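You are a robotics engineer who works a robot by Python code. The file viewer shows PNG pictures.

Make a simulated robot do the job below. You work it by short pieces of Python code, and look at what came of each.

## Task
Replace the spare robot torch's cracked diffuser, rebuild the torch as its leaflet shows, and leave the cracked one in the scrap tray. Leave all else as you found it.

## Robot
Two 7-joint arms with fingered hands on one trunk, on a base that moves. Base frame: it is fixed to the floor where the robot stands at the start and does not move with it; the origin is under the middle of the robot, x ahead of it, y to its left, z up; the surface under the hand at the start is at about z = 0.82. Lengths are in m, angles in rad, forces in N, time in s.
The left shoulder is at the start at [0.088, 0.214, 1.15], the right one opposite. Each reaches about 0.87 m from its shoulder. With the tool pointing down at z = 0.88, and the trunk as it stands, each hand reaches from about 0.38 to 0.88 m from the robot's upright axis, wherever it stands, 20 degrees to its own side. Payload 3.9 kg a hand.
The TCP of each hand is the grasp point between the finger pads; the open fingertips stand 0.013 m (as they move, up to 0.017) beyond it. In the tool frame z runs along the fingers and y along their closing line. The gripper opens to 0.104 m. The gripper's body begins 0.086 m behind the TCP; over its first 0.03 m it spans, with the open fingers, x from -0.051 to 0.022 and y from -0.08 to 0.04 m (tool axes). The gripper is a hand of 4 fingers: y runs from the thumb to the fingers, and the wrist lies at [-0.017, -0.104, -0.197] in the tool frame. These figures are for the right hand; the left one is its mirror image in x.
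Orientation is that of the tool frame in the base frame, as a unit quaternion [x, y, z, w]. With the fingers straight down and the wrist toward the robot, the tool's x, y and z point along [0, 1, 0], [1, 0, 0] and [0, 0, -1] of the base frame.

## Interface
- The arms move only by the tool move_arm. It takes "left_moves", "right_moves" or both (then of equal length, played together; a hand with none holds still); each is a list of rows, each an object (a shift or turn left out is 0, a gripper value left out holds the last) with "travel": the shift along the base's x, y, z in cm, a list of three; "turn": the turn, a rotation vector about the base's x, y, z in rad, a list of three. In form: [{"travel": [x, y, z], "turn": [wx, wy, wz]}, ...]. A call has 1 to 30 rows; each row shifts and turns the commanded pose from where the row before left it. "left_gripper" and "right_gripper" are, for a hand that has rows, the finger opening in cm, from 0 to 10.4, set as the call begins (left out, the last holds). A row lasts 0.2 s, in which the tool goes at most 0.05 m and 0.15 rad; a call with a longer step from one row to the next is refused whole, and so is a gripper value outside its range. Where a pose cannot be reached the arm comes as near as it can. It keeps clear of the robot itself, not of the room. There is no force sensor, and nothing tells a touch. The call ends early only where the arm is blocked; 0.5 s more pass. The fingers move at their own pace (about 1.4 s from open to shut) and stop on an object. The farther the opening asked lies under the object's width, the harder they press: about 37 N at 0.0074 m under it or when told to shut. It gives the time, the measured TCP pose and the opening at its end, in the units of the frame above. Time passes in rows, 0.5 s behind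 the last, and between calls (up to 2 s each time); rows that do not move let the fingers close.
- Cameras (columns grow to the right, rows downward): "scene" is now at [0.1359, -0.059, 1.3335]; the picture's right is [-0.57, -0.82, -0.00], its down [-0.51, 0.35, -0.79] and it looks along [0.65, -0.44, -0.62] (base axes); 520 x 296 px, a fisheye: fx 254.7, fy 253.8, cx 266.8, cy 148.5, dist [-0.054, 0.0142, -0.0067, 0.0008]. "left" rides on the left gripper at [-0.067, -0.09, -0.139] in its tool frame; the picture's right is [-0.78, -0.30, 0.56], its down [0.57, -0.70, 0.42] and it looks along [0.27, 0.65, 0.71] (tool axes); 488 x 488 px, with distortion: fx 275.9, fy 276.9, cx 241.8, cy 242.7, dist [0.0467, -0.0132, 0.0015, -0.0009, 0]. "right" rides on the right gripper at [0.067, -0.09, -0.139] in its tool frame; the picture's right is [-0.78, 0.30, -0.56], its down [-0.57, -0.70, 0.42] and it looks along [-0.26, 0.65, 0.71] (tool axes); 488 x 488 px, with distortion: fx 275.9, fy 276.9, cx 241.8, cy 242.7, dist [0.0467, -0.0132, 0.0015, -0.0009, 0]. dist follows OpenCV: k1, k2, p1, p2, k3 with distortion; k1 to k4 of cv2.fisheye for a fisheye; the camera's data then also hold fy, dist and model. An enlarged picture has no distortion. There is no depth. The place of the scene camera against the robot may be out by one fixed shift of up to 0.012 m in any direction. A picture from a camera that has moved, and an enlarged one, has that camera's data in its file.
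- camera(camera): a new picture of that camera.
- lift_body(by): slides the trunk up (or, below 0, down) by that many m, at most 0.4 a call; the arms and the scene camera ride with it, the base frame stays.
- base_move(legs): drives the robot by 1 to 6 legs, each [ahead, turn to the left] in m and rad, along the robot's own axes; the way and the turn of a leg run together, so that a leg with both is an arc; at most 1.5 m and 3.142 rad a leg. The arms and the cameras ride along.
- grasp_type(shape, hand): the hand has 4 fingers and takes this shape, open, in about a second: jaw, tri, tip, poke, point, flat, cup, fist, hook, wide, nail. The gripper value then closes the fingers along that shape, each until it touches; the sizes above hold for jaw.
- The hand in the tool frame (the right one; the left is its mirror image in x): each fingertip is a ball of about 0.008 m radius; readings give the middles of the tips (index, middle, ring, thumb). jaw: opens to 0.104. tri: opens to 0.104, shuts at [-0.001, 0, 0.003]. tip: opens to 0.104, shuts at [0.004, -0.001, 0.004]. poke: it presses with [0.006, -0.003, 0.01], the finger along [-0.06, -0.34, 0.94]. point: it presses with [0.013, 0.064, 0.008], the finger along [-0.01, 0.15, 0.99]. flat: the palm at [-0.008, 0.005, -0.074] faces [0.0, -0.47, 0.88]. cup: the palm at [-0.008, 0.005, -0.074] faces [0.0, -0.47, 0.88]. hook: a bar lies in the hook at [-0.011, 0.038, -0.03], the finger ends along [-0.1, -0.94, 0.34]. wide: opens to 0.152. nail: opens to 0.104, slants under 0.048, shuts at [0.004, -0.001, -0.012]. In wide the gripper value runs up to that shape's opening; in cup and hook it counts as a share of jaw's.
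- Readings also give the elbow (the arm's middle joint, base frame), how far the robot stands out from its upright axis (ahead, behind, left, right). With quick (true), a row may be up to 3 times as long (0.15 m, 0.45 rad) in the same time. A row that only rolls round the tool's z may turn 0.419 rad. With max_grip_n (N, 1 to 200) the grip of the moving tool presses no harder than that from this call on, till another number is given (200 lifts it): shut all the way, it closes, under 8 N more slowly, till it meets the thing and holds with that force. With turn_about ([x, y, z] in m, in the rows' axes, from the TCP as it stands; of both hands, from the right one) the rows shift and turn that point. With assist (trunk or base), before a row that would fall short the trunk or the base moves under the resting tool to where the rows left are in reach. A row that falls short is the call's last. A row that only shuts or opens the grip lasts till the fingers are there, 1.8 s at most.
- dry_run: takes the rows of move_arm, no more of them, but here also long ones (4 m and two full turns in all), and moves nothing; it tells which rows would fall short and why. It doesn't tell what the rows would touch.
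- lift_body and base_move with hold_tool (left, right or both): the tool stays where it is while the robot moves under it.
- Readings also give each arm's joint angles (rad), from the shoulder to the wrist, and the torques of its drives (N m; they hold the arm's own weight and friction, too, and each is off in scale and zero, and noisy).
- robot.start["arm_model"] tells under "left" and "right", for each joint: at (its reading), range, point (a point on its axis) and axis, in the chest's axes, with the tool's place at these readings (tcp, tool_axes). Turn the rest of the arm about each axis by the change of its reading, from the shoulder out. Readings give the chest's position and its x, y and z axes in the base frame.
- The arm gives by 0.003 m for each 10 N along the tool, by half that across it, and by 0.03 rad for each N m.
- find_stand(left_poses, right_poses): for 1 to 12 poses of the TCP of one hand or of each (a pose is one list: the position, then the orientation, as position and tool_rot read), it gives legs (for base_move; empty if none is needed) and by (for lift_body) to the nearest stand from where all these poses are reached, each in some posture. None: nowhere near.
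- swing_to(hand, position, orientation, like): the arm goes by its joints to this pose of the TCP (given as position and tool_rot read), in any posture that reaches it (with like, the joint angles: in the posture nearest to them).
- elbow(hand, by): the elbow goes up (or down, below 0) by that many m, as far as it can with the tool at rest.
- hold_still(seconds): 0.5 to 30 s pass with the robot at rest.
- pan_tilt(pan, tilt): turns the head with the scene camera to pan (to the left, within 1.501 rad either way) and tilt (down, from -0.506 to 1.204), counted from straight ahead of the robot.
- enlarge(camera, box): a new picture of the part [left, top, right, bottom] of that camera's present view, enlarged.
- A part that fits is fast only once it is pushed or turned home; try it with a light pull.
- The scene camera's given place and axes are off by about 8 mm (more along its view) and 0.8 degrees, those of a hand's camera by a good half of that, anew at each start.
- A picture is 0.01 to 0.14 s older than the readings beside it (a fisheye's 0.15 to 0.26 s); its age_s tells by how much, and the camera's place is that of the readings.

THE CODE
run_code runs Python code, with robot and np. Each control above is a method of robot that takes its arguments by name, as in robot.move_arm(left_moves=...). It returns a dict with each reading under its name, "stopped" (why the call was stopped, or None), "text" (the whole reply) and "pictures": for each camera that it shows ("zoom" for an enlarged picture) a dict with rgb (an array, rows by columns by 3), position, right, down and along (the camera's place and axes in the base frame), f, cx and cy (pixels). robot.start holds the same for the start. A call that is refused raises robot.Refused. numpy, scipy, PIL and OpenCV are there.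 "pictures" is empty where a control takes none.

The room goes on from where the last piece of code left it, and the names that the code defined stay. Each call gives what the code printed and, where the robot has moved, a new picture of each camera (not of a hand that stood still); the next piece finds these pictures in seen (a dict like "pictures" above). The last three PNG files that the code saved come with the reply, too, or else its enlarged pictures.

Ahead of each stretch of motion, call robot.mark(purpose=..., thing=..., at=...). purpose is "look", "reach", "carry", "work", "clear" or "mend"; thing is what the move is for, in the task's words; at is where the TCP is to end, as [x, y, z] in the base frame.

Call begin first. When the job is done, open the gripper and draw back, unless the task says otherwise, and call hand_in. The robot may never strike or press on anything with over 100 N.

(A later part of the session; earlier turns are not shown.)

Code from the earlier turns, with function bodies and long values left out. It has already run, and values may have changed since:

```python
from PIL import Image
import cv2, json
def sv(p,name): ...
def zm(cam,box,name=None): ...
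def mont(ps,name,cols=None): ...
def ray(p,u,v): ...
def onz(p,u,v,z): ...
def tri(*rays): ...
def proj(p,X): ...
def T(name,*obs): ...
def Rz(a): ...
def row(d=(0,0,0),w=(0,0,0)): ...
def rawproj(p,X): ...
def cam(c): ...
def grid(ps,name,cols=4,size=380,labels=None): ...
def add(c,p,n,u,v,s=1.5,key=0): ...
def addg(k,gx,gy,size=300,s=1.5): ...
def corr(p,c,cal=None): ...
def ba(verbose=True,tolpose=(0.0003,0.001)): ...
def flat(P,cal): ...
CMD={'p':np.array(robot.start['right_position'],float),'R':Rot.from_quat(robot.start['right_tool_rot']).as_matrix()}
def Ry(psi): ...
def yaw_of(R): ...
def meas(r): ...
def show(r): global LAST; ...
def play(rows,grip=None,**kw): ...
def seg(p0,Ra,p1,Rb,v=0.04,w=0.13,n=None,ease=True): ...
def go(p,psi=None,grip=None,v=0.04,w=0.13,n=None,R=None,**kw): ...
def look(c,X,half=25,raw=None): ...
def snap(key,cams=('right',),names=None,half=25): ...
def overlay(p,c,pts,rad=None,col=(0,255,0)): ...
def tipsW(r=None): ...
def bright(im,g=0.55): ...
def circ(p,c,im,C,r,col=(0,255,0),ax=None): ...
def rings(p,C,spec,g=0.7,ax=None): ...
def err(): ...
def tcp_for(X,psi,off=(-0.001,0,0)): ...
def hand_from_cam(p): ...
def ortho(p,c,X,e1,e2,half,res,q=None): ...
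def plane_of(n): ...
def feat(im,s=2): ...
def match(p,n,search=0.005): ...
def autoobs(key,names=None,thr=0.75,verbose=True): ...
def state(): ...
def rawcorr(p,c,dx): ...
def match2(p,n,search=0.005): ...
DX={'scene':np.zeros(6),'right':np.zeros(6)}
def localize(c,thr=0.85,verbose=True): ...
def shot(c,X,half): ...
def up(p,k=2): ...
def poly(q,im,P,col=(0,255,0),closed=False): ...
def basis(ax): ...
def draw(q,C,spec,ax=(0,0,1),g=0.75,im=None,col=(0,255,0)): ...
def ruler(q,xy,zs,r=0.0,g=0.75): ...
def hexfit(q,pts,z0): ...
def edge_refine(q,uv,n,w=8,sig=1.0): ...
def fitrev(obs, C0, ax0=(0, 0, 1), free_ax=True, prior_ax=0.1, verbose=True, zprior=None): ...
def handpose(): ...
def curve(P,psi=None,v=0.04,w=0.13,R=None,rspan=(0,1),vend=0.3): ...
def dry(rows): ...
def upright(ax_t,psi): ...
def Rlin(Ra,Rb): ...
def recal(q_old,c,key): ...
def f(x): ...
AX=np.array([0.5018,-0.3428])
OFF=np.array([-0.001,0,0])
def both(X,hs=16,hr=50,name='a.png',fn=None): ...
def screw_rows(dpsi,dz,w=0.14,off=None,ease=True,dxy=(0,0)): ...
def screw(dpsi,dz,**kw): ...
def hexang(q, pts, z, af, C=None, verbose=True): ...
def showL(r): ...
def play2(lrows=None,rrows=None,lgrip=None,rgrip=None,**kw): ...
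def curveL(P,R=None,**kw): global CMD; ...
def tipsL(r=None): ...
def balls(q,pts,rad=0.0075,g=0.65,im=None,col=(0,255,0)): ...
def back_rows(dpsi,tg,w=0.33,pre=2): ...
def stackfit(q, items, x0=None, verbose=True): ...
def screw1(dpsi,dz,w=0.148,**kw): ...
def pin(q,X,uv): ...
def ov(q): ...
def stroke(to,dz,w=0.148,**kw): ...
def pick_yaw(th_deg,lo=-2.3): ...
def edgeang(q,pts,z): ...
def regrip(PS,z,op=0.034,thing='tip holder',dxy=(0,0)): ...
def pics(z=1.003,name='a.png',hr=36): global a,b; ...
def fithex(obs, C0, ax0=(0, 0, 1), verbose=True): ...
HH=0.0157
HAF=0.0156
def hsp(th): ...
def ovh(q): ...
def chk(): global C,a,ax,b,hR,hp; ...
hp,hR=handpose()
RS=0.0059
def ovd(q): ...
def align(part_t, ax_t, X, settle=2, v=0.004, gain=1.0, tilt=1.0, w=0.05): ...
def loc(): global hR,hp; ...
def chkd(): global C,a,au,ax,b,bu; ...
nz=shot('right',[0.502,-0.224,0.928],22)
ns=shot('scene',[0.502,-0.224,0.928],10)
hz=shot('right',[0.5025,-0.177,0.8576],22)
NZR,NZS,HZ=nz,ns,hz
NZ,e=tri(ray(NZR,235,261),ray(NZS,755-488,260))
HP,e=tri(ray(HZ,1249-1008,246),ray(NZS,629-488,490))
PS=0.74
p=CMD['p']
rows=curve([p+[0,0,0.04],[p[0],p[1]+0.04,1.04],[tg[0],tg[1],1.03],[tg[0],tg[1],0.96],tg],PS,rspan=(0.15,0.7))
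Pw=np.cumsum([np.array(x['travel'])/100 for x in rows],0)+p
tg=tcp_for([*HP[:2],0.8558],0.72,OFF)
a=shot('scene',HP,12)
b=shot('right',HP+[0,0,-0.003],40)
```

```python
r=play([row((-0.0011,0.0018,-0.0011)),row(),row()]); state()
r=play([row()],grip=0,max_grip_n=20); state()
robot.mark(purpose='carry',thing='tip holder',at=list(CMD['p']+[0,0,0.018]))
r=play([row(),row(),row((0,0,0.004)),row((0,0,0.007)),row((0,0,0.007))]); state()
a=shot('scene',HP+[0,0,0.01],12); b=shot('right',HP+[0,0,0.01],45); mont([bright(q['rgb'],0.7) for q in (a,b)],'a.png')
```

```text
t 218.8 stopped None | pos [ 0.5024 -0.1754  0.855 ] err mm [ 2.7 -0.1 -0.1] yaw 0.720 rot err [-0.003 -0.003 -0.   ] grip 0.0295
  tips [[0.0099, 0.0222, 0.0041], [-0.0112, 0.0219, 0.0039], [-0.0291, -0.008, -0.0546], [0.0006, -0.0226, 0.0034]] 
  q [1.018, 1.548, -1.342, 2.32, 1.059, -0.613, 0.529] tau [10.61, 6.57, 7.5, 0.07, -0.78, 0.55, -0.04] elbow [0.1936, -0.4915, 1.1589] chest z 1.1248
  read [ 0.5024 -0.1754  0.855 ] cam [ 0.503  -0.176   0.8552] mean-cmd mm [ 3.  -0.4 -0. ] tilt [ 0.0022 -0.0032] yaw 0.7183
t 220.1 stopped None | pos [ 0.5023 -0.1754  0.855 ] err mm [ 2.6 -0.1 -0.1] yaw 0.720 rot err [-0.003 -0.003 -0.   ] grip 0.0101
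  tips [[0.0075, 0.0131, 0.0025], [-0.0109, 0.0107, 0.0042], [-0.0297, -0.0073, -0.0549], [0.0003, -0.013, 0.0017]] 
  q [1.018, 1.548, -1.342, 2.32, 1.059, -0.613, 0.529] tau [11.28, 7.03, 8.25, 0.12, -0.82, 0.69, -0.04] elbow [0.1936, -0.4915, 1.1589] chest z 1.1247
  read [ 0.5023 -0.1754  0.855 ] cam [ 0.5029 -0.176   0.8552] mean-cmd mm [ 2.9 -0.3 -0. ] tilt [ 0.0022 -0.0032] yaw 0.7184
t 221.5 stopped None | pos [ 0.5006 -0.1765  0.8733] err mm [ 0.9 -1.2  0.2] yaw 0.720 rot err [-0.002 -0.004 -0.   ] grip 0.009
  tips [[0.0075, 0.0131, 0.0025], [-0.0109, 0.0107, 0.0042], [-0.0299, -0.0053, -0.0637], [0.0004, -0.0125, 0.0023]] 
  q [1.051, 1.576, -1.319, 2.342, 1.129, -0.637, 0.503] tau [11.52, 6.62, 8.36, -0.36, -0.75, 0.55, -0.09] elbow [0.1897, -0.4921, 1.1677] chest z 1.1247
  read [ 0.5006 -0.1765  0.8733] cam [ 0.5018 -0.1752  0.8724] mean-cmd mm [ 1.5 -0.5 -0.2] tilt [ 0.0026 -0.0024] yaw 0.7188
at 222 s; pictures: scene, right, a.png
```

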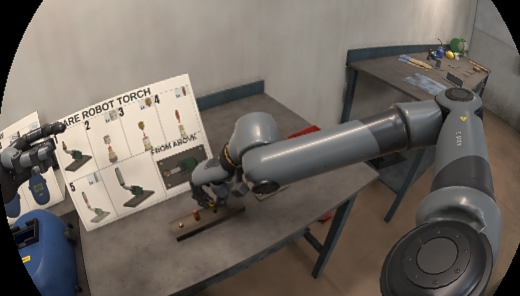

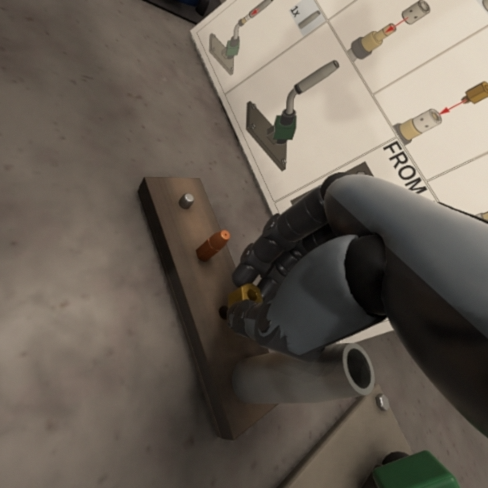

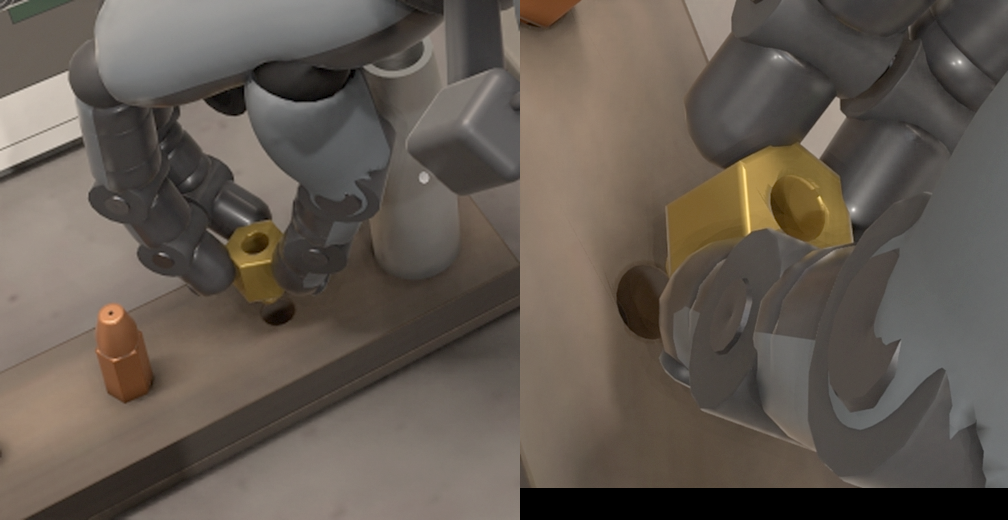

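```python
PS=1.25; tg=tcp_for([*AX,1.025],PS,OFF); p=CMD['p']
rows=curve([p+[0,0,0.08],p+[0,0,0.14],[p[0],p[1]-0.05,1.07],[tg[0],tg[1]+0.02,1.075],tg],PS,rspan=(0.35,0.95)); print(len(rows)); dry(rows)
robot.mark(purpose='carry',thing='tip holder',at=list(tg))
r=play(rows+[row(),row()]); CMD['psi']=PS; state(); loc(); print(hp-tg)
C=hp+hR@np.array([-0.002,0,0.013])
a=shot('scene',C,10); b=shot('right',C+[0,0,-0.002],42); au,bu=up(a),up(b)
Image.fromarray(bright(au['rgb'],0.7)).save('a.png'); Image.fromarray(bright(bu['rgb'],0.7)).save('b.png')
```

```text
12
dry: every row is in reach
right fingertips at the last pose, as now bent (base frame): [[0.499, -0.328, 1.021], [0.516, -0.336, 1.021], [0.529, -0.357, 1.089], [0.499, -0.354, 1.023]]
t 224.4 stopped None | pos [ 0.5027 -0.3426  1.0273] err mm [ 1.8 -0.1  2.3] yaw 1.245 rot err [ 0.002  0.002 -0.005] grip 0.0085
  tips [[0.0082, 0.0121, 0.0036], [-0.0112, 0.0097, 0.0035], [-0.0293, -0.0041, -0.0635], [0.0006, -0.0123, 0.0031]] 
  q [1.187, 1.803, -1.012, 1.845, 2.389, -1.234, -0.944] tau [10.08, 7.97, 8.9, -2.66, -0.1, 0.42, -0.06] elbow [0.135, -0.4942, 1.2197] chest z 1.1248
  read [ 0.5027 -0.3426  1.0273] cam [ 0.5026 -0.3433  1.0273] mean-cmd mm [ 1.8 -0.5  2.3] tilt [-0.0011  0.0006] yaw 1.2445
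 loc right ['boltA', 'lf3', 'bc3', 'bc4'] dx mm/mrad [-0.1 -0.9 -0.2  1.  -0.3 -0.1] rms 0.42
[ 0.0013 -0.      0.0028]
at 224 s; pictures: scene, right, a.png, b.png
```

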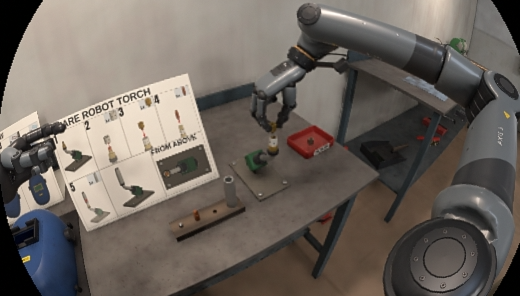

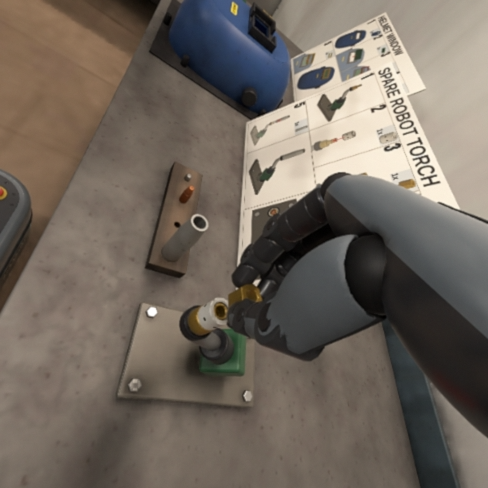

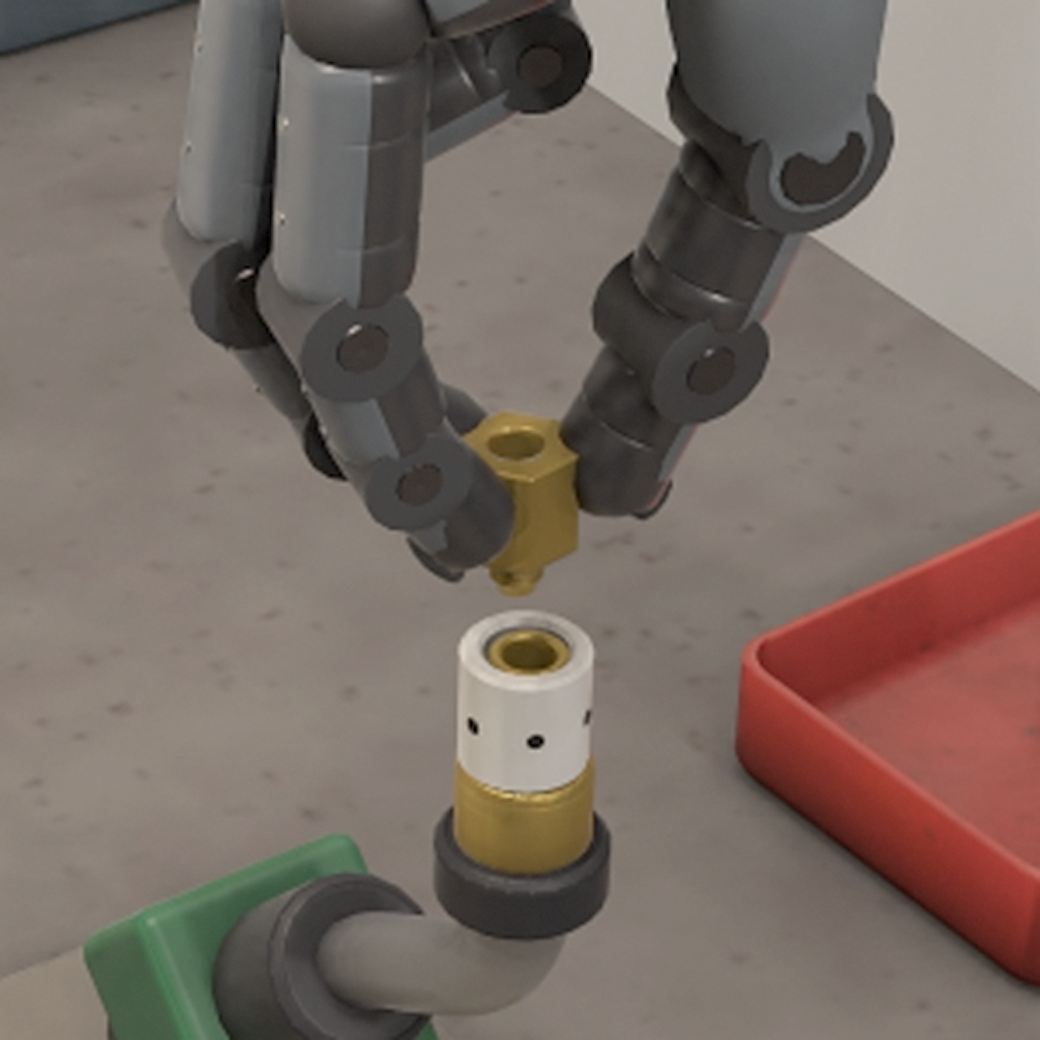

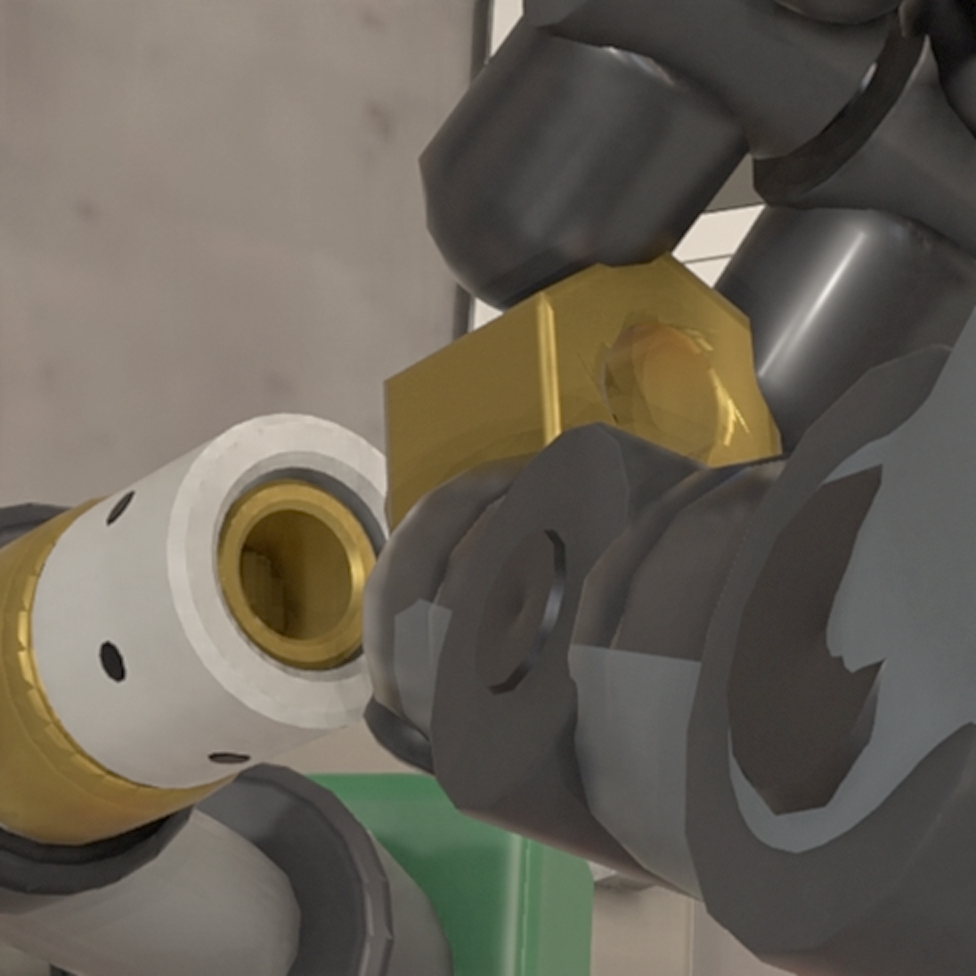

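```python
S,e=tri(ray(au,527,652),ray(bu,297,572)); print('spigot',S,e)
S=np.array([0.5016,-0.3428,0.9946]); au,bu=pin(au,S,(527,652)),pin(bu,S,(297,572))
ob=[(au,515,444,'pt',HH,0),(au,533,479,'cor',HH,HAF),(au,579,457,'cor',HH,HAF),(au,504,411,'cor',HH,HAF),(au,531,571,'cor',0,HAF),(au,577,549,'cor',0,HAF),(au,515,596,'rim',-0.009,0.003),(au,489,575,'side',0,0.004),(au,543,573,'side',0,0.004),
    (bu,541,293,'cor',HH,HAF),(bu,668,254,'cor',HH,HAF),(bu,385,381,'cor',0,HAF),(bu,606,375,'rim',HH,0.004),(bu,660,324,'rim',HH,0.004)]
C,ax,th=fithex(ob,C)
hol_t=hR.T@(C-hp); holax_t=hR.T@ax; hstud_t=hol_t-holax_t*0.009; print(hol_t,holax_t,'stud offset mm',(C-ax*0.009-S)*1000)
e1h=hR.T@(np.cos(th)*basis(ax)[0]+np.sin(th)*basis(ax)[1])
def ovh(q): return draw(q,C,hsp(th),ax,im=draw(q,S,[(0,0.0041),(0,RS)],col=(255,0,0),g=0.7))
def pair(fn,name='a.png'): Image.fromarray(np.hstack([fn(au)[270:770,270:770],cv2.resize(fn(bu),(500,500),interpolation=cv2.INTER_AREA)])).save(name)
pair(ovh)
```

```text
spigot [ 0.5017 -0.3426  0.9945] [0.0001602022828807088, 0.0001602022828804745]
 pin shift px [-2.2 -0.3] mm [-0.31 -0.04]
 pin shift px [-1.5 -1. ] mm [-0.09 -0.07]
 fit C [ 0.5036 -0.3417  1.0141] axis [0.0211 0.0171 0.9996] corner deg 34.8 sd [ 0.14  0.11  0.13  9.05  8.32 12.32] res [ 1.1 -1.5 -5.  -1.8 -1.6 -2.7  0.8 -2.3 -3.3  0.5 -0.8 -0.8 -4.2 -0.7
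 -1.3 -0.5  1.4 -7.1 -3.2 -0.7  0.6 -2.2  3. ]
[-0.0011  0.0013  0.0137] [-0.0139  0.0224 -0.9996] stud offset mm [ 1.8392  0.9661 10.5003]
at 224 s; pictures: a.png
```

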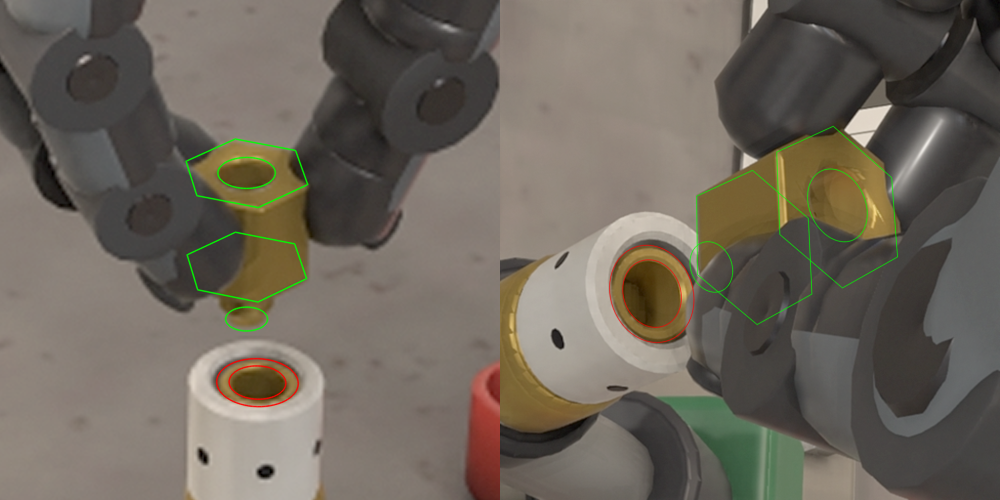

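```python
robot.mark(purpose='carry',thing='tip holder',at=list(CMD['p']+[-0.0018,-0.001,-0.008]))
r=align(hstud_t,holax_t,S+[0,0,0.003],settle=3,gain=0.9); state(); loc()
def chkh():
    global C,ax,th,a,b,au,bu
    C=hp+hR@hol_t; ax=hR@holax_t; e=hR@e1h; e1,e2,_=basis(ax); th=np.arctan2(e@e2,e@e1)
    print('stud offset mm',np.round((C-ax*0.009-S)*1000,2),'axis',ax,'gap mm %.2f'%((C[2]-0.9951)*1000))
    a=shot('scene',C,10); b=shot('right',C+[0,0,-0.002],42); au,bu=up(a),up(b); pair(ovh)
chkh()
```

```text
align shift mm [-2.09 -1.22 -7.55] tilt [ 0.017 -0.021  0.   ]
t 225.7 stopped None | pos [ 0.5017 -0.3445  1.0181] err mm [ 2.9 -0.8  0.6] yaw 1.244 rot err [ 0.002 -0.    -0.007] grip 0.0085
  tips [[0.0082, 0.0121, 0.0036], [-0.0112, 0.0097, 0.0035], [-0.0293, -0.0041, -0.0635], [0.0006, -0.0123, 0.0031]] 
  q [1.162, 1.827, -1.021, 1.859, 2.414, -1.19, -0.988] tau [11.11, 7.75, 9.07, -3.64, -0.01, 0.33, 0.0] elbow [0.1301, -0.491, 1.2201] chest z 1.1248
  read [ 0.5017 -0.3445  1.0181] cam [ 0.5006 -0.3442  1.0183] mean-cmd mm [ 2.4 -0.6  0.8] tilt [0.0215 0.0184] yaw 1.2434
 loc right ['boltA', 'lf3', 'lf4', 'bc3', 'bc4'] dx mm/mrad [-0.1  0.5  0.2 -0.3 -0.5 -0.2] rms 0.29
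stud offset mm [ 0.96 -0.63  0.66] axis [-0.001  -0.0008  1.    ] gap mm 9.16
at 226 s; pictures: scene, right, a.png
```

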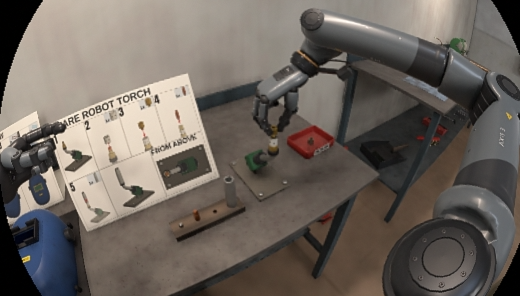

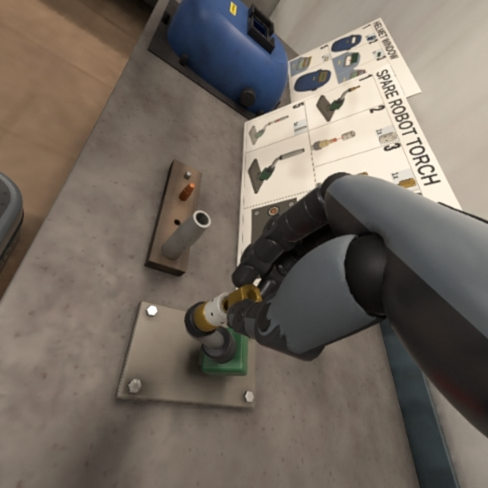

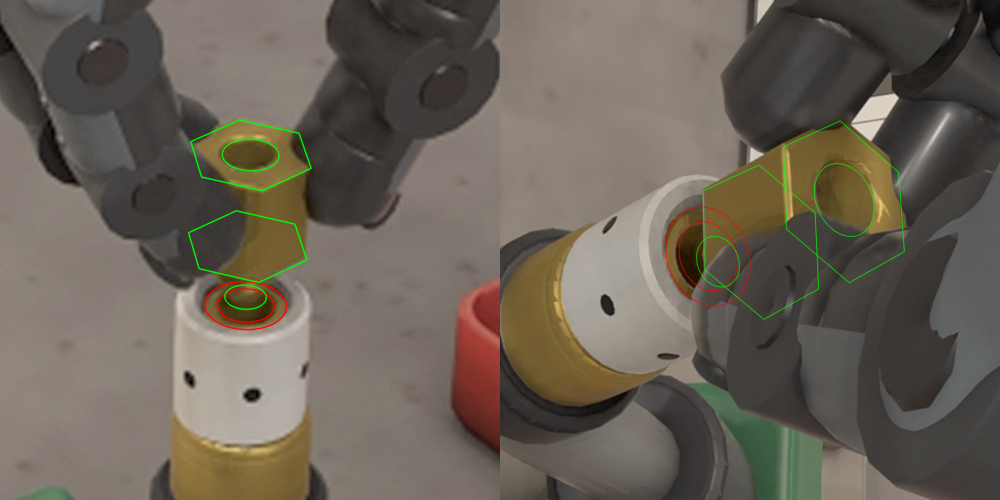

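```python
robot.mark(purpose='work',thing='tip holder',at=list(CMD['p']+[-0.0009,0.0006,-0.0055]))
r=play([row((-0.0009,0.0006,0)),row(),row((0,0,-0.0015)),row((0,0,-0.002)),row((0,0,-0.002)),row(),row(),row()]); state(); loc(); chkh()
```

```text
t 227.4 stopped None | pos [ 0.5    -0.3444  1.012 ] err mm [ 2.1 -1.3  0. ] yaw 1.244 rot err [ 0.002 -0.    -0.007] grip 0.0085
  tips [[0.0082, 0.0121, 0.0036], [-0.0112, 0.0097, 0.0035], [-0.0293, -0.0041, -0.0635], [0.0006, -0.0123, 0.0031]] 
  q [1.152, 1.827, -1.025, 1.866, 2.412, -1.178, -0.995] tau [10.74, 7.79, 8.93, -3.9, -0.13, 0.67, -0.1] elbow [0.1301, -0.491, 1.2201] chest z 1.1248
  read [ 0.5    -0.3444  1.012 ] cam [ 0.4997 -0.3442  1.0126] mean-cmd mm [ 2.  -1.2  0.4] tilt [0.0213 0.0181] yaw 1.2436
 loc right ['boltA', 'lf3', 'lf4', 'bc3', 'bc4'] dx mm/mrad [ 0.   0.1  0.  -0.1 -0.1  0.2] rms 0.16
stud offset mm [-0.05 -0.39 -4.66] axis [-0.0006 -0.0008  1.    ] gap mm 3.84
at 227 s; pictures: scene, right, a.png
```

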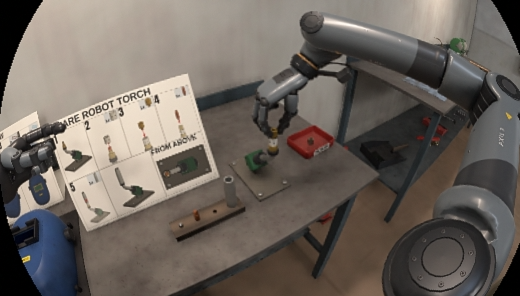

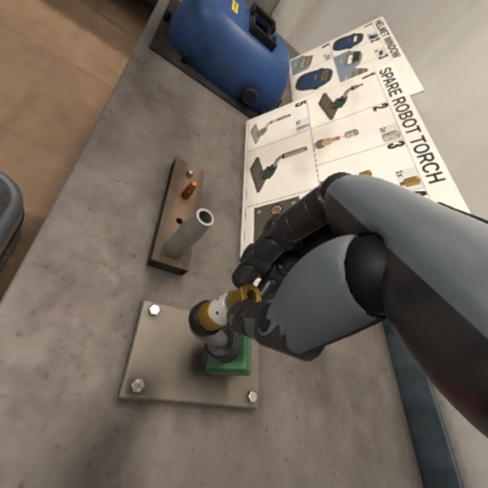

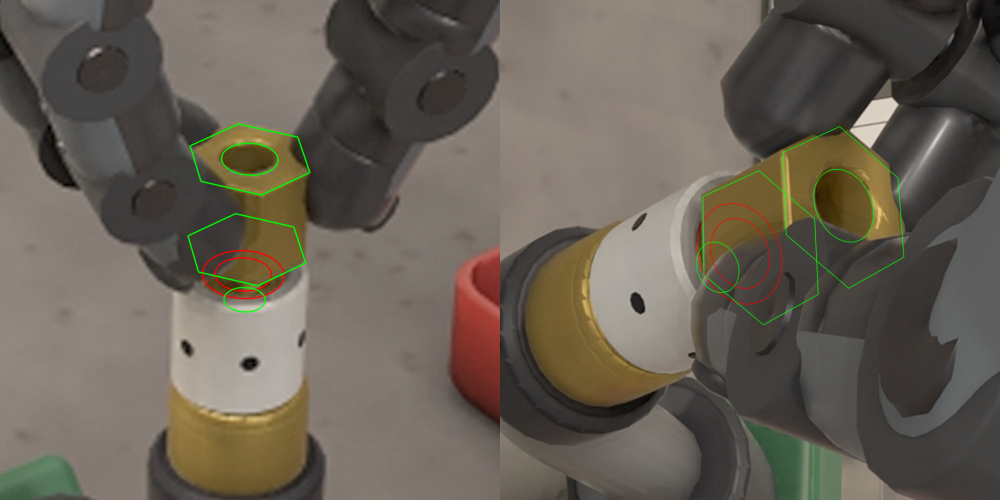

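```python
AX=np.array([0.5017,-0.3428])
def stroke2(to,dz,off,w=0.148,pre_dz=0.0,nlead=4):
    dpsi=to-CMD['psi']; rows=screw_rows(dpsi,dz,w=w,off=off)
    dxy=np.r_[AX-(CMD['p']+CMD['R']@off)[:2],pre_dz]; print(' recentre mm',np.round(dxy*1000,1),'rows',len(rows))
    for x in rows[:nlead]: x['travel']=list(np.array(x['travel'])+dxy*100/nlead)
    n=len(rows); parts=[rows] if n<=30 else [rows[:n//2],rows[n//2:]]
    for pr in parts: r=play(pr)
    CMD['psi']=to; return r
r=play([row((0,0,-0.0014)),row()]); state()
dry(screw_rows(-2.2-CMD['psi'],-0.0009,w=0.148,off=hol_t))
r=stroke2(-2.2,-0.0009,hol_t); state(); localize('scene'); DX['right']=np.zeros(6); pics(1.003)
```

```text
t 227.9 stopped None | pos [ 0.4999 -0.3444  1.0118] err mm [ 2.  -1.3  1.2] yaw 1.244 rot err [ 0.002 -0.    -0.007] grip 0.0085
  tips [[0.0082, 0.0121, 0.0036], [-0.0112, 0.0097, 0.0035], [-0.0293, -0.0041, -0.0635], [0.0006, -0.0123, 0.0031]] 
  q [1.152, 1.829, -1.025, 1.868, 2.412, -1.176, -0.997] tau [9.93, 7.34, 8.28, -2.99, -0.03, 0.35, -0.1] elbow [0.1288, -0.4946, 1.2215] chest z 1.1248
  read [ 0.4999 -0.3444  1.0118] cam [ 0.4997 -0.3441  1.0125] mean-cmd mm [ 1.9 -1.2  1.6] tilt [0.0221 0.018 ] yaw 1.2436
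dry: every row is in reach
right fingertips at the last pose, as now bent (base frame): [[0.502, -0.356, 1.008], [0.488, -0.343, 1.007], [0.483, -0.32, 1.075], [0.51, -0.332, 1.008]]
 recentre mm [ 2.1 -0.8  0. ] rows 25
t 233.4 stopped None | pos [ 0.5036 -0.3423  1.0107] err mm [-0.1  0.   1. ] yaw -2.205 rot err [-0.006 -0.001 -0.005] grip 0.009
  tips [[0.0082, 0.0121, 0.0036], [-0.0112, 0.0109, 0.0041], [-0.0293, -0.0041, -0.0635], [-0.0008, -0.0111, 0.0014]] 
  q [1.892, 1.323, -1.808, 1.861, 1.862, -2.009, 2.985] tau [15.81, 2.75, 8.24, -5.37, -2.48, -0.57, 0.24] elbow [0.2594, -0.4224, 1.2638] chest z 1.1241
  read [ 0.5036 -0.3423  1.0107] cam [ 0.5037 -0.3413  1.0111] mean-cmd mm [-0.   0.5  1.2] tilt [-0.0228 -0.0143] yaw -2.2062
 loc scene ['lf0', 'lf2', 'lf3', 'lf4', 'boltA', 'boltB', 'boltC'] dx mm/mrad [ 0.1 -0.1 -0.1  0.   0.  -0.1] rms 0.18
at 233 s; pictures: scene, right, a.png
```

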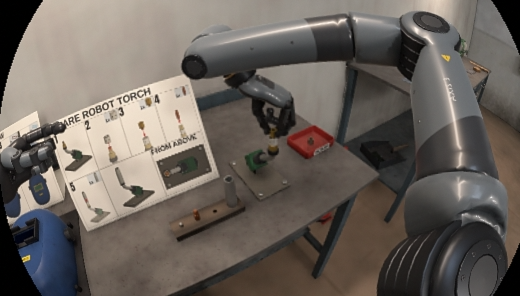

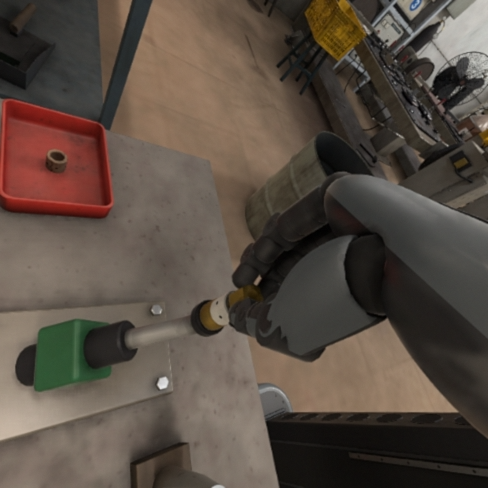

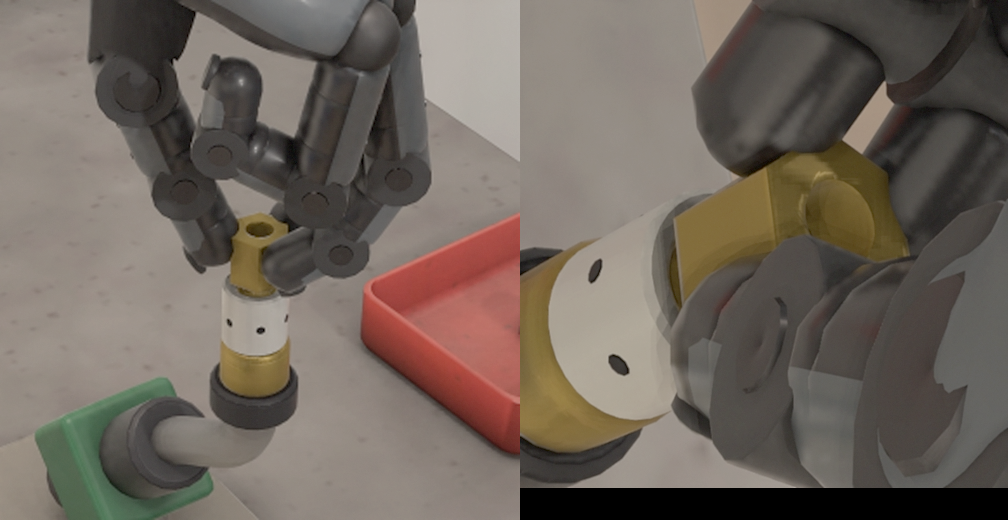

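```python
def zax(q,u,v,xy=None):
    o,d=ray(q,u,v); xy=AX if xy is None else xy; t=((xy-o[:2])@d[:2])/(d[:2]@d[:2]); return (o+d*t)[2]
print('holder top z',zax(a,259,229))
def regrip2(PS,z,op=0.034,thing='tip holder',dxy=(0,0)):
    tg=tcp_for([*AX,z],PS,OFF)+[dxy[0],dxy[1],0]
    dpsi=PS-CMD['psi']; lev=Rlin(Rz(0)@CMD['R'],Ry(CMD['psi']))
    n=int(np.ceil(abs(dpsi)/0.38))+1; s=np.r_[0.5,np.ones(n-2),0.5]; s/=s.sum()
    rows=[row(),row(),row(w=lev)]+[row(w=(0,0,dpsi*k)) for k in s]+[row(tg-CMD['p']),row(),row()]
    if np.linalg.norm(lev)<0.003: rows=rows[:2]+rows[3:]
    robot.mark(purpose='reach',thing=thing,at=list(tg))
    r=play(rows,grip=op); CMD['psi']=PS; return r
r=regrip2(-2.2+5*np.pi/3,1.0108); state(); localize('scene'); pics(1.006)
```

```text
holder top z 1.014302298708626
t 238.8 stopped None | pos [ 0.5013 -0.3461  1.0126] err mm [-0.3 -2.3  1.8] yaw 3.026 rot err [ 0.001  0.001 -0.01 ] grip 0.0364
  tips [[0.0092, 0.0239, 0.0037], [-0.0112, 0.0257, 0.003], [-0.0298, -0.0071, -0.0534], [0.0008, -0.0257, 0.003]] 
  q [1.845, 1.288, -1.789, 1.482, 2.361, -1.993, -2.498] tau [16.46, 2.21, 7.27, -3.55, -0.26, -0.75, 0.04] elbow [0.2672, -0.4167, 1.2562] chest z 1.1238
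  read [ 0.5013 -0.3461  1.0126] cam [ 0.5026 -0.3449  1.0123] mean-cmd mm [ 0.4 -1.7  1.7] tilt [-0.0003  0.0014] yaw 3.0252
 loc scene ['lf0', 'lf2', 'lf3', 'lf4', 'boltA', 'boltB', 'boltC'] dx mm/mrad [ 0.2 -0.  -0.   0.   0.1 -0. ] rms 0.16
at 239 s; pictures: scene, right, a.png
```

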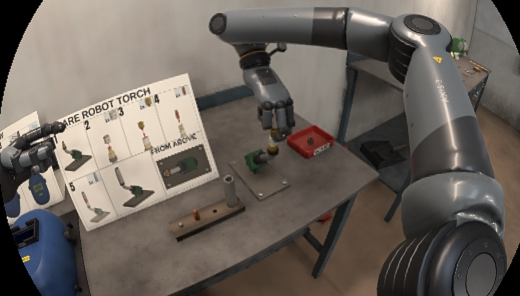

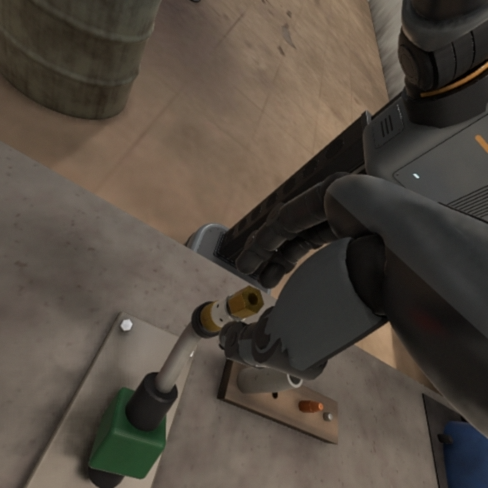

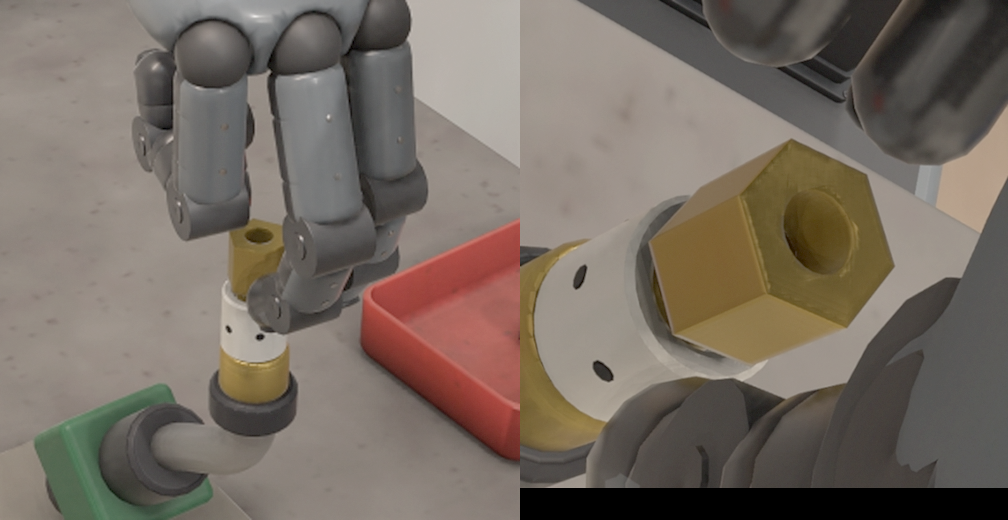

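```python
print(zax(a,258,236)); th0=edgeang(b,[(u-520,v) for u,v in ((791,139),(868,175),(893,266),(847,326),(766,292),(742,199))],1.0142)
r=play([row((-0.0003,0.0013,-0.0012)),row()],grip=0.03)
r=play([row()],grip=0,max_grip_n=25); state()
robot.mark(purpose='work',thing='tip holder',at=list(CMD['p']+[0,0,-0.0013]))
r=stroke2(CMD['psi']-5*np.pi/3,-0.0010,OFF); state(); localize('scene'); pics(1.003)
```

```text
1.0141199139425439
 edges [34.5 32.  34.6 34.8 32.6] len [9.3 9.  8.8 9.2 8.7] mean 33.7
t 239.7 stopped None | pos [ 0.5026 -0.3446  1.0113] err mm [ 1.3 -2.1  1.7] yaw 3.026 rot err [ 0.001  0.001 -0.01 ] grip 0.0289
  tips [[0.0096, 0.0216, 0.0037], [-0.0107, 0.0201, 0.0025], [-0.03, -0.0077, -0.055], [0.0019, -0.0179, 0.0015]] 
  q [1.843, 1.283, -1.787, 1.478, 2.361, -1.991, -2.498] tau [16.47, 2.36, 7.35, -3.38, -0.35, -0.8, -0.06] elbow [0.2673, -0.4202, 1.2584] chest z 1.1238
t 241.0 stopped None | pos [ 0.5023 -0.3448  1.0112] err mm [ 1.  -2.3  1.6] yaw 3.026 rot err [ 0.001  0.001 -0.01 ] grip 0.0063
  tips [[0.0079, 0.0123, 0.0052], [-0.011, 0.0104, 0.0035], [-0.0297, -0.0073, -0.0556], [-0.0013, -0.0131, 0.0031]] 
  q [1.843, 1.283, -1.789, 1.48, 2.361, -1.991, -2.498] tau [16.35, 2.17, 7.81, -4.24, -0.44, -0.63, -0.06] elbow [0.2673, -0.4202, 1.2584] chest z 1.1238
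  read [ 0.5023 -0.3448  1.0112] cam [ 0.5025 -0.345   1.0107] mean-cmd mm [ 1.1 -2.4  1.3] tilt [-0.0014  0.0012] yaw 3.0253
 recentre mm [ 0.3 -1.3  0. ] rows 37
t 245.0 stopped None | pos [ 0.5013 -0.3417  1.0097] err mm [0.1 0.2 0.6] yaw 0.484 rot err [ 0.003  0.001 -0.007] grip 0.0046
  tips [[0.0081, 0.011, 0.0044], [-0.0108, 0.0083, 0.0032], [-0.0301, -0.004, -0.0644], [0.0002, -0.0126, 0.0031]] 
  q [1.943, 2.03, -1.881, 2.238, 1.799, -0.855, 0.042] tau [9.46, -1.42, 10.3, -4.61, -1.71, 1.89, -0.07] elbow [0.0771, -0.4959, 1.222] chest z 1.123
t 249.0 stopped None | pos [ 0.5028 -0.3427  1.0094] err mm [0.3 0.7 0.8] yaw -2.207 rot err [-0.001  0.003 -0.007] grip 0.0039
  tips [[0.0079, 0.0098, 0.0036], [-0.0112, 0.0097, 0.0037], [-0.0301, -0.004, -0.0644], [-0.0001, -0.0122, 0.0029]] 
  q [2.122, 1.279, -2.094, 1.868, 1.943, -1.864, 2.946] tau [15.17, 0.22, 7.91, -6.28, -2.33, -0.41, 0.23] elbow [0.252, -0.4067, 1.3006] chest z 1.1261
  read [ 0.5028 -0.3427  1.0094] cam [ 0.5044 -0.3418  1.0105] mean-cmd mm [1.1 1.1 1.3] tilt [-0.0011  0.0008] yaw -2.2074
 loc scene ['lf0', 'lf2', 'lf3', 'lf4', 'boltA', 'boltB', 'boltC'] dx mm/mrad [-0.2 -0.1 -0.   0.1 -0.1 -0.1] rms 0.21
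at 249 s; pictures: scene, right, a.png
```

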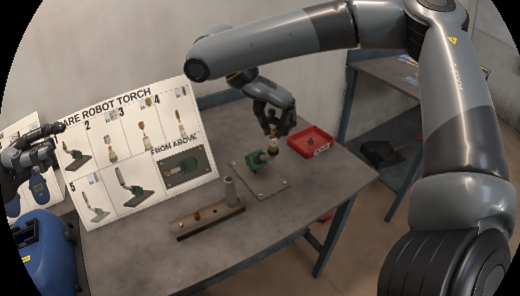

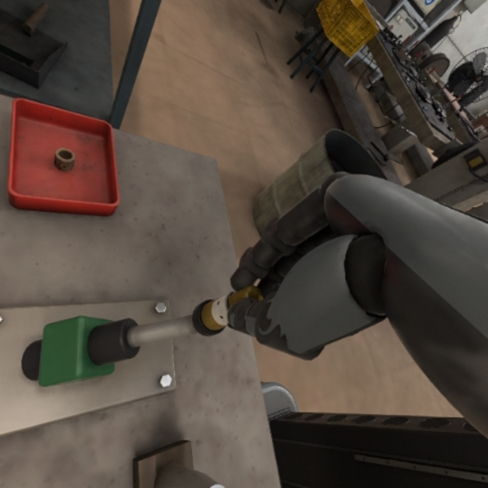

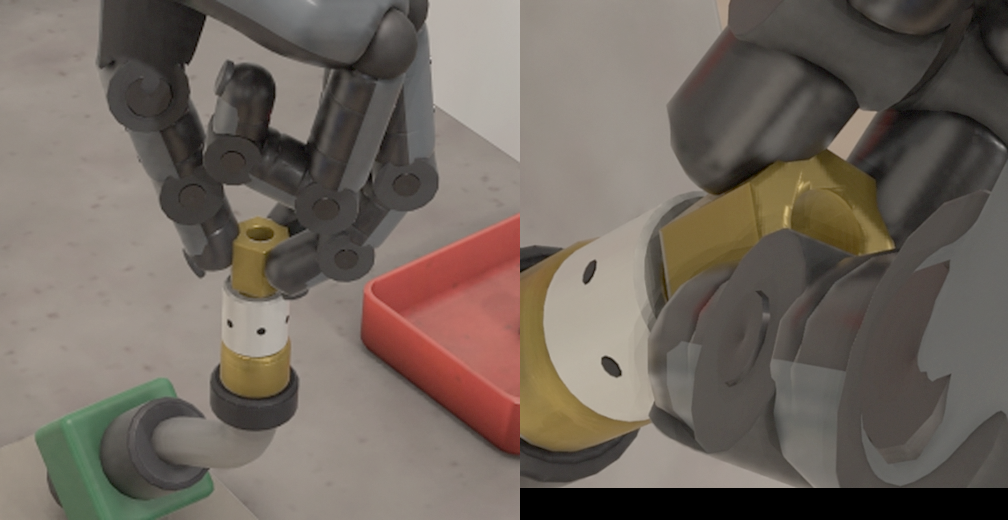

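```python
print('holder top z',zax(a,260,233))
r=regrip2(3.25,1.0086,op=0.032,dxy=(-0.0003,0.0008)); state(); localize('scene'); pics(1.006)
```

```text
holder top z 1.0132424409777965
t 254.4 stopped None | pos [ 0.5035 -0.3434  1.0125] err mm [ 2.  -0.4  3.9] yaw -3.037 rot err [-0.003 -0.    -0.004] grip 0.0329
  tips [[0.0096, 0.0239, 0.0042], [-0.0114, 0.0239, 0.0034], [-0.0298, -0.0067, -0.054], [-0.0008, -0.025, 0.0031]] 
  q [1.925, 1.248, -1.897, 1.531, 2.302, -1.984, -2.693] tau [16.41, 2.83, 6.62, -4.29, -0.39, -0.65, 0.06] elbow [0.2707, -0.4063, 1.2715] chest z 1.1266
  read [ 0.5035 -0.3434  1.0125] cam [ 0.5041 -0.3433  1.0109] mean-cmd mm [ 2.3 -0.4  3.1] tilt [ 0.0008 -0.003 ] yaw -3.0369
 loc scene ['lf0', 'lf2', 'lf3', 'lf4', 'boltA', 'boltB', 'boltC'] dx mm/mrad [-0.1 -0.1  0.1  0.  -0.  -0.1] rms 0.16
at 254 s; pictures: scene, right, a.png
```

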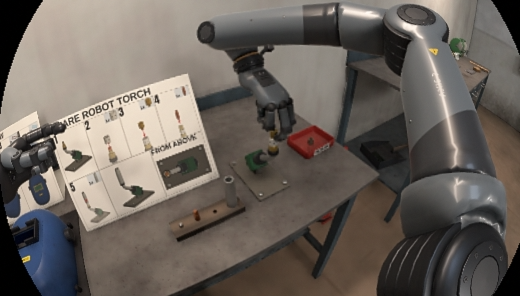

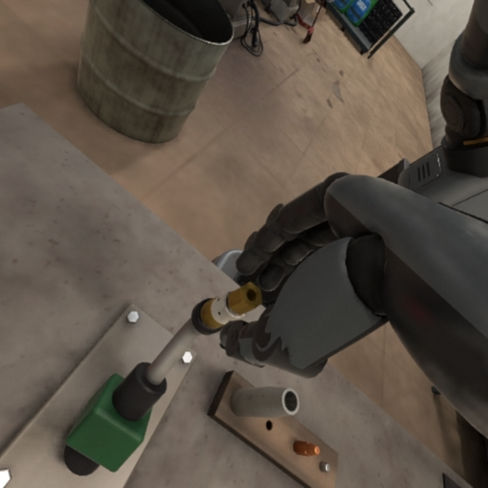

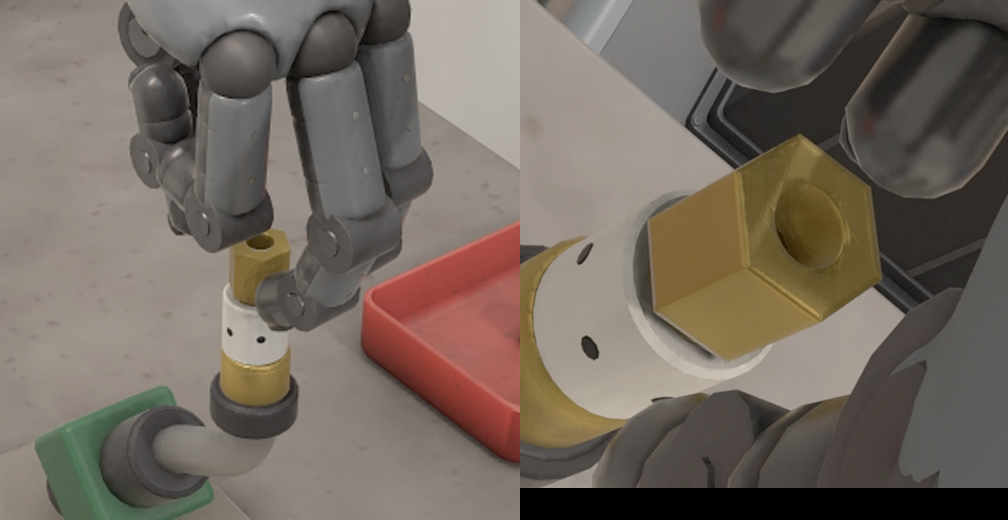

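```python
print(zax(a,260,242)); th1=edgeang(b,[(u-520,v) for u,v in ((800,135),(870,186),(881,277),(820,322),(746,268),(733,173))],1.013)
r=play([row((-0.0012,0.0002,-0.002)),row(),row()])
r=play([row()],grip=0); state()
robot.mark(purpose='work',thing='tip holder',at=list(CMD['p']))
r=stroke2(-2.2,0.0003,OFF); state(); localize('scene'); pics(1.003)
```

```text
1.0130982287019923
 edges [35.2 33.5 35.1 33.9 36.9] len [9.  9.  9.2 9.  9. ] mean 34.9
t 255.1 stopped None | pos [ 0.5027 -0.3421  1.0085] err mm [2.4 0.7 1.9] yaw -3.038 rot err [-0.001 -0.001 -0.005] grip 0.0329
  tips [[0.0096, 0.0239, 0.0042], [-0.0114, 0.0239, 0.0034], [-0.0298, -0.0067, -0.054], [-0.0008, -0.025, 0.0031]] 
  q [1.923, 1.25, -1.897, 1.536, 2.302, -1.979, -2.691] tau [15.64, 2.91, 6.92, -4.45, -0.5, -0.84, -0.04] elbow [0.2707, -0.4063, 1.2715] chest z 1.1266
t 257.2 stopped None | pos [ 0.5032 -0.3422  1.008 ] err mm [2.9 0.6 1.4] yaw -3.037 rot err [-0.002  0.004 -0.004] grip 0.0088
  tips [[0.0081, 0.0133, 0.0044], [-0.0111, 0.0106, 0.0028], [-0.0299, -0.0069, -0.062], [0.0003, -0.0103, 0.0014]] 
  q [1.923, 1.248, -1.897, 1.534, 2.302, -1.981, -2.691] tau [17.47, 2.75, 7.5, -3.49, -0.13, -0.94, 0.01] elbow [0.2733, -0.4073, 1.2735] chest z 1.1248
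  read [ 0.5032 -0.3422  1.008 ] cam [ 0.5046 -0.3426  1.0088] mean-cmd mm [3.6 0.4 1.8] tilt [-0.0021 -0.0024] yaw -3.0361
 recentre mm [ 1.5 -1.   0. ] rows 38
t 261.6 stopped None | pos [ 0.501  -0.3421  1.0093] err mm [-0.2 -0.2  2.6] yaw 0.516 rot err [ 0.005 -0.003 -0.009] grip 0.0081
  tips [[0.0081, 0.0117, 0.0029], [-0.0106, 0.009, 0.0035], [-0.0299, -0.004, -0.0647], [0.0, -0.0119, 0.0015]] 
  q [2.011, 2.032, -1.962, 2.229, 1.812, -0.848, -0.007] tau [10.04, -3.13, 9.53, -2.68, -0.58, 1.68, 0.05] elbow [0.074, -0.4985, 1.2237] chest z 1.1271
t 265.7 stopped None | pos [ 0.5021 -0.3408  1.0083] err mm [-0.4  2.6  1.4] yaw -2.207 rot err [ 0.003  0.003 -0.007] grip 0.0075
  tips [[0.0081, 0.0117, 0.0029], [-0.0116, 0.0091, 0.0046], [-0.0299, -0.004, -0.0647], [0.0, -0.0119, 0.0015]] 
  q [2.103, 1.286, -2.072, 1.871, 1.937, -1.873, 2.953] tau [14.77, 0.9, 7.43, -5.85, -1.91, -0.88, 0.24] elbow [0.2526, -0.4077, 1.2989] chest z 1.1243
  read [ 0.5021 -0.3408  1.0083] cam [ 0.5046 -0.3407  1.0089] mean-cmd mm [0.8 2.6 1.7] tilt [-0.0027  0.0038] yaw -2.2075
 loc scene ['lf0', 'lf2', 'lf3', 'lf4', 'boltA', 'boltB', 'boltC'] dx mm/mrad [-0.2 -0.1 -0.2  0.  -0.  -0.1] rms 0.25
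at 266 s; pictures: scene, right, a.png
```

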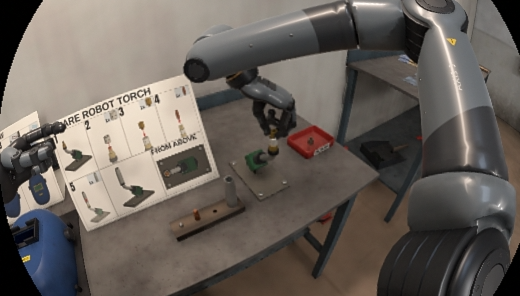

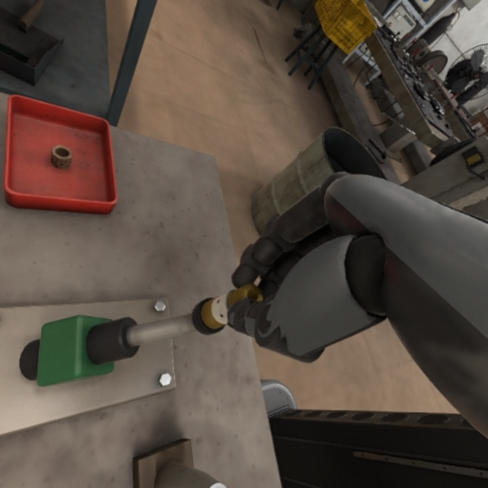

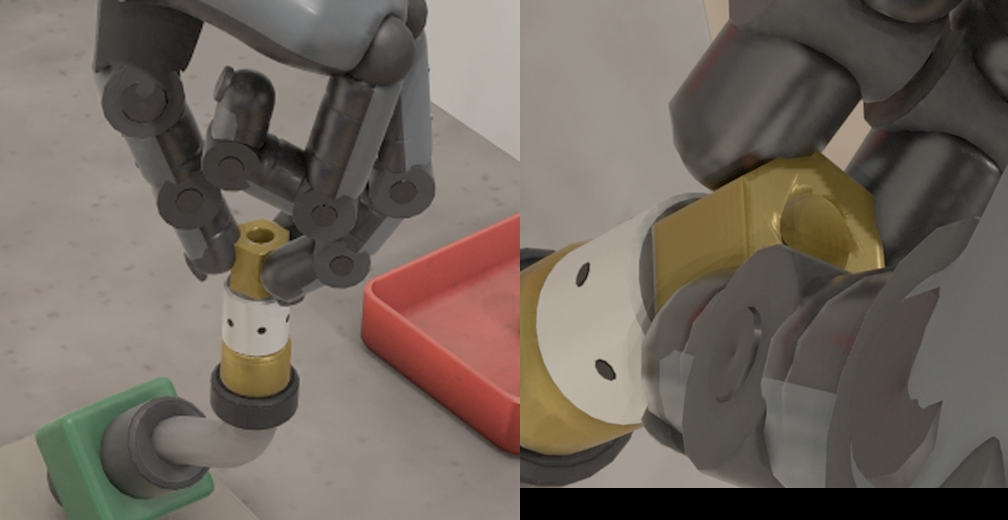

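```python
print('holder top z',zax(a,260,235))
r=regrip2(3.08,1.0066,op=0.032,dxy=(-0.0010,0.0008)); state(); localize('scene'); pics(1.005)
```

```text
holder top z 1.012275351296356
t 271.1 stopped None | pos [ 0.5018 -0.3427  1.009 ] err mm [1.2 0.3 2.4] yaw 3.074 rot err [-0.001  0.004 -0.006] grip 0.0333
  tips [[0.0089, 0.0238, 0.0037], [-0.0112, 0.024, 0.0037], [-0.0302, -0.0069, -0.0536], [-0.0002, -0.0247, 0.0033]] 
  q [1.909, 1.257, -1.894, 1.487, 2.375, -1.963, -2.562] tau [16.22, 1.45, 7.14, -4.39, -0.32, -0.76, 0.06] elbow [0.2688, -0.4086, 1.2682] chest z 1.1258
  read [ 0.5018 -0.3427  1.009 ] cam [ 0.5039 -0.3426  1.008 ] mean-cmd mm [2.2 0.3 1.9] tilt [-0.0036 -0.0016] yaw 3.0737
 loc scene ['lf0', 'lf2', 'lf3', 'lf4', 'boltA', 'boltB', 'boltC'] dx mm/mrad [-0.2  0.   0.   0.  -0.  -0.1] rms 0.22
at 271 s; pictures: scene, right, a.png
```

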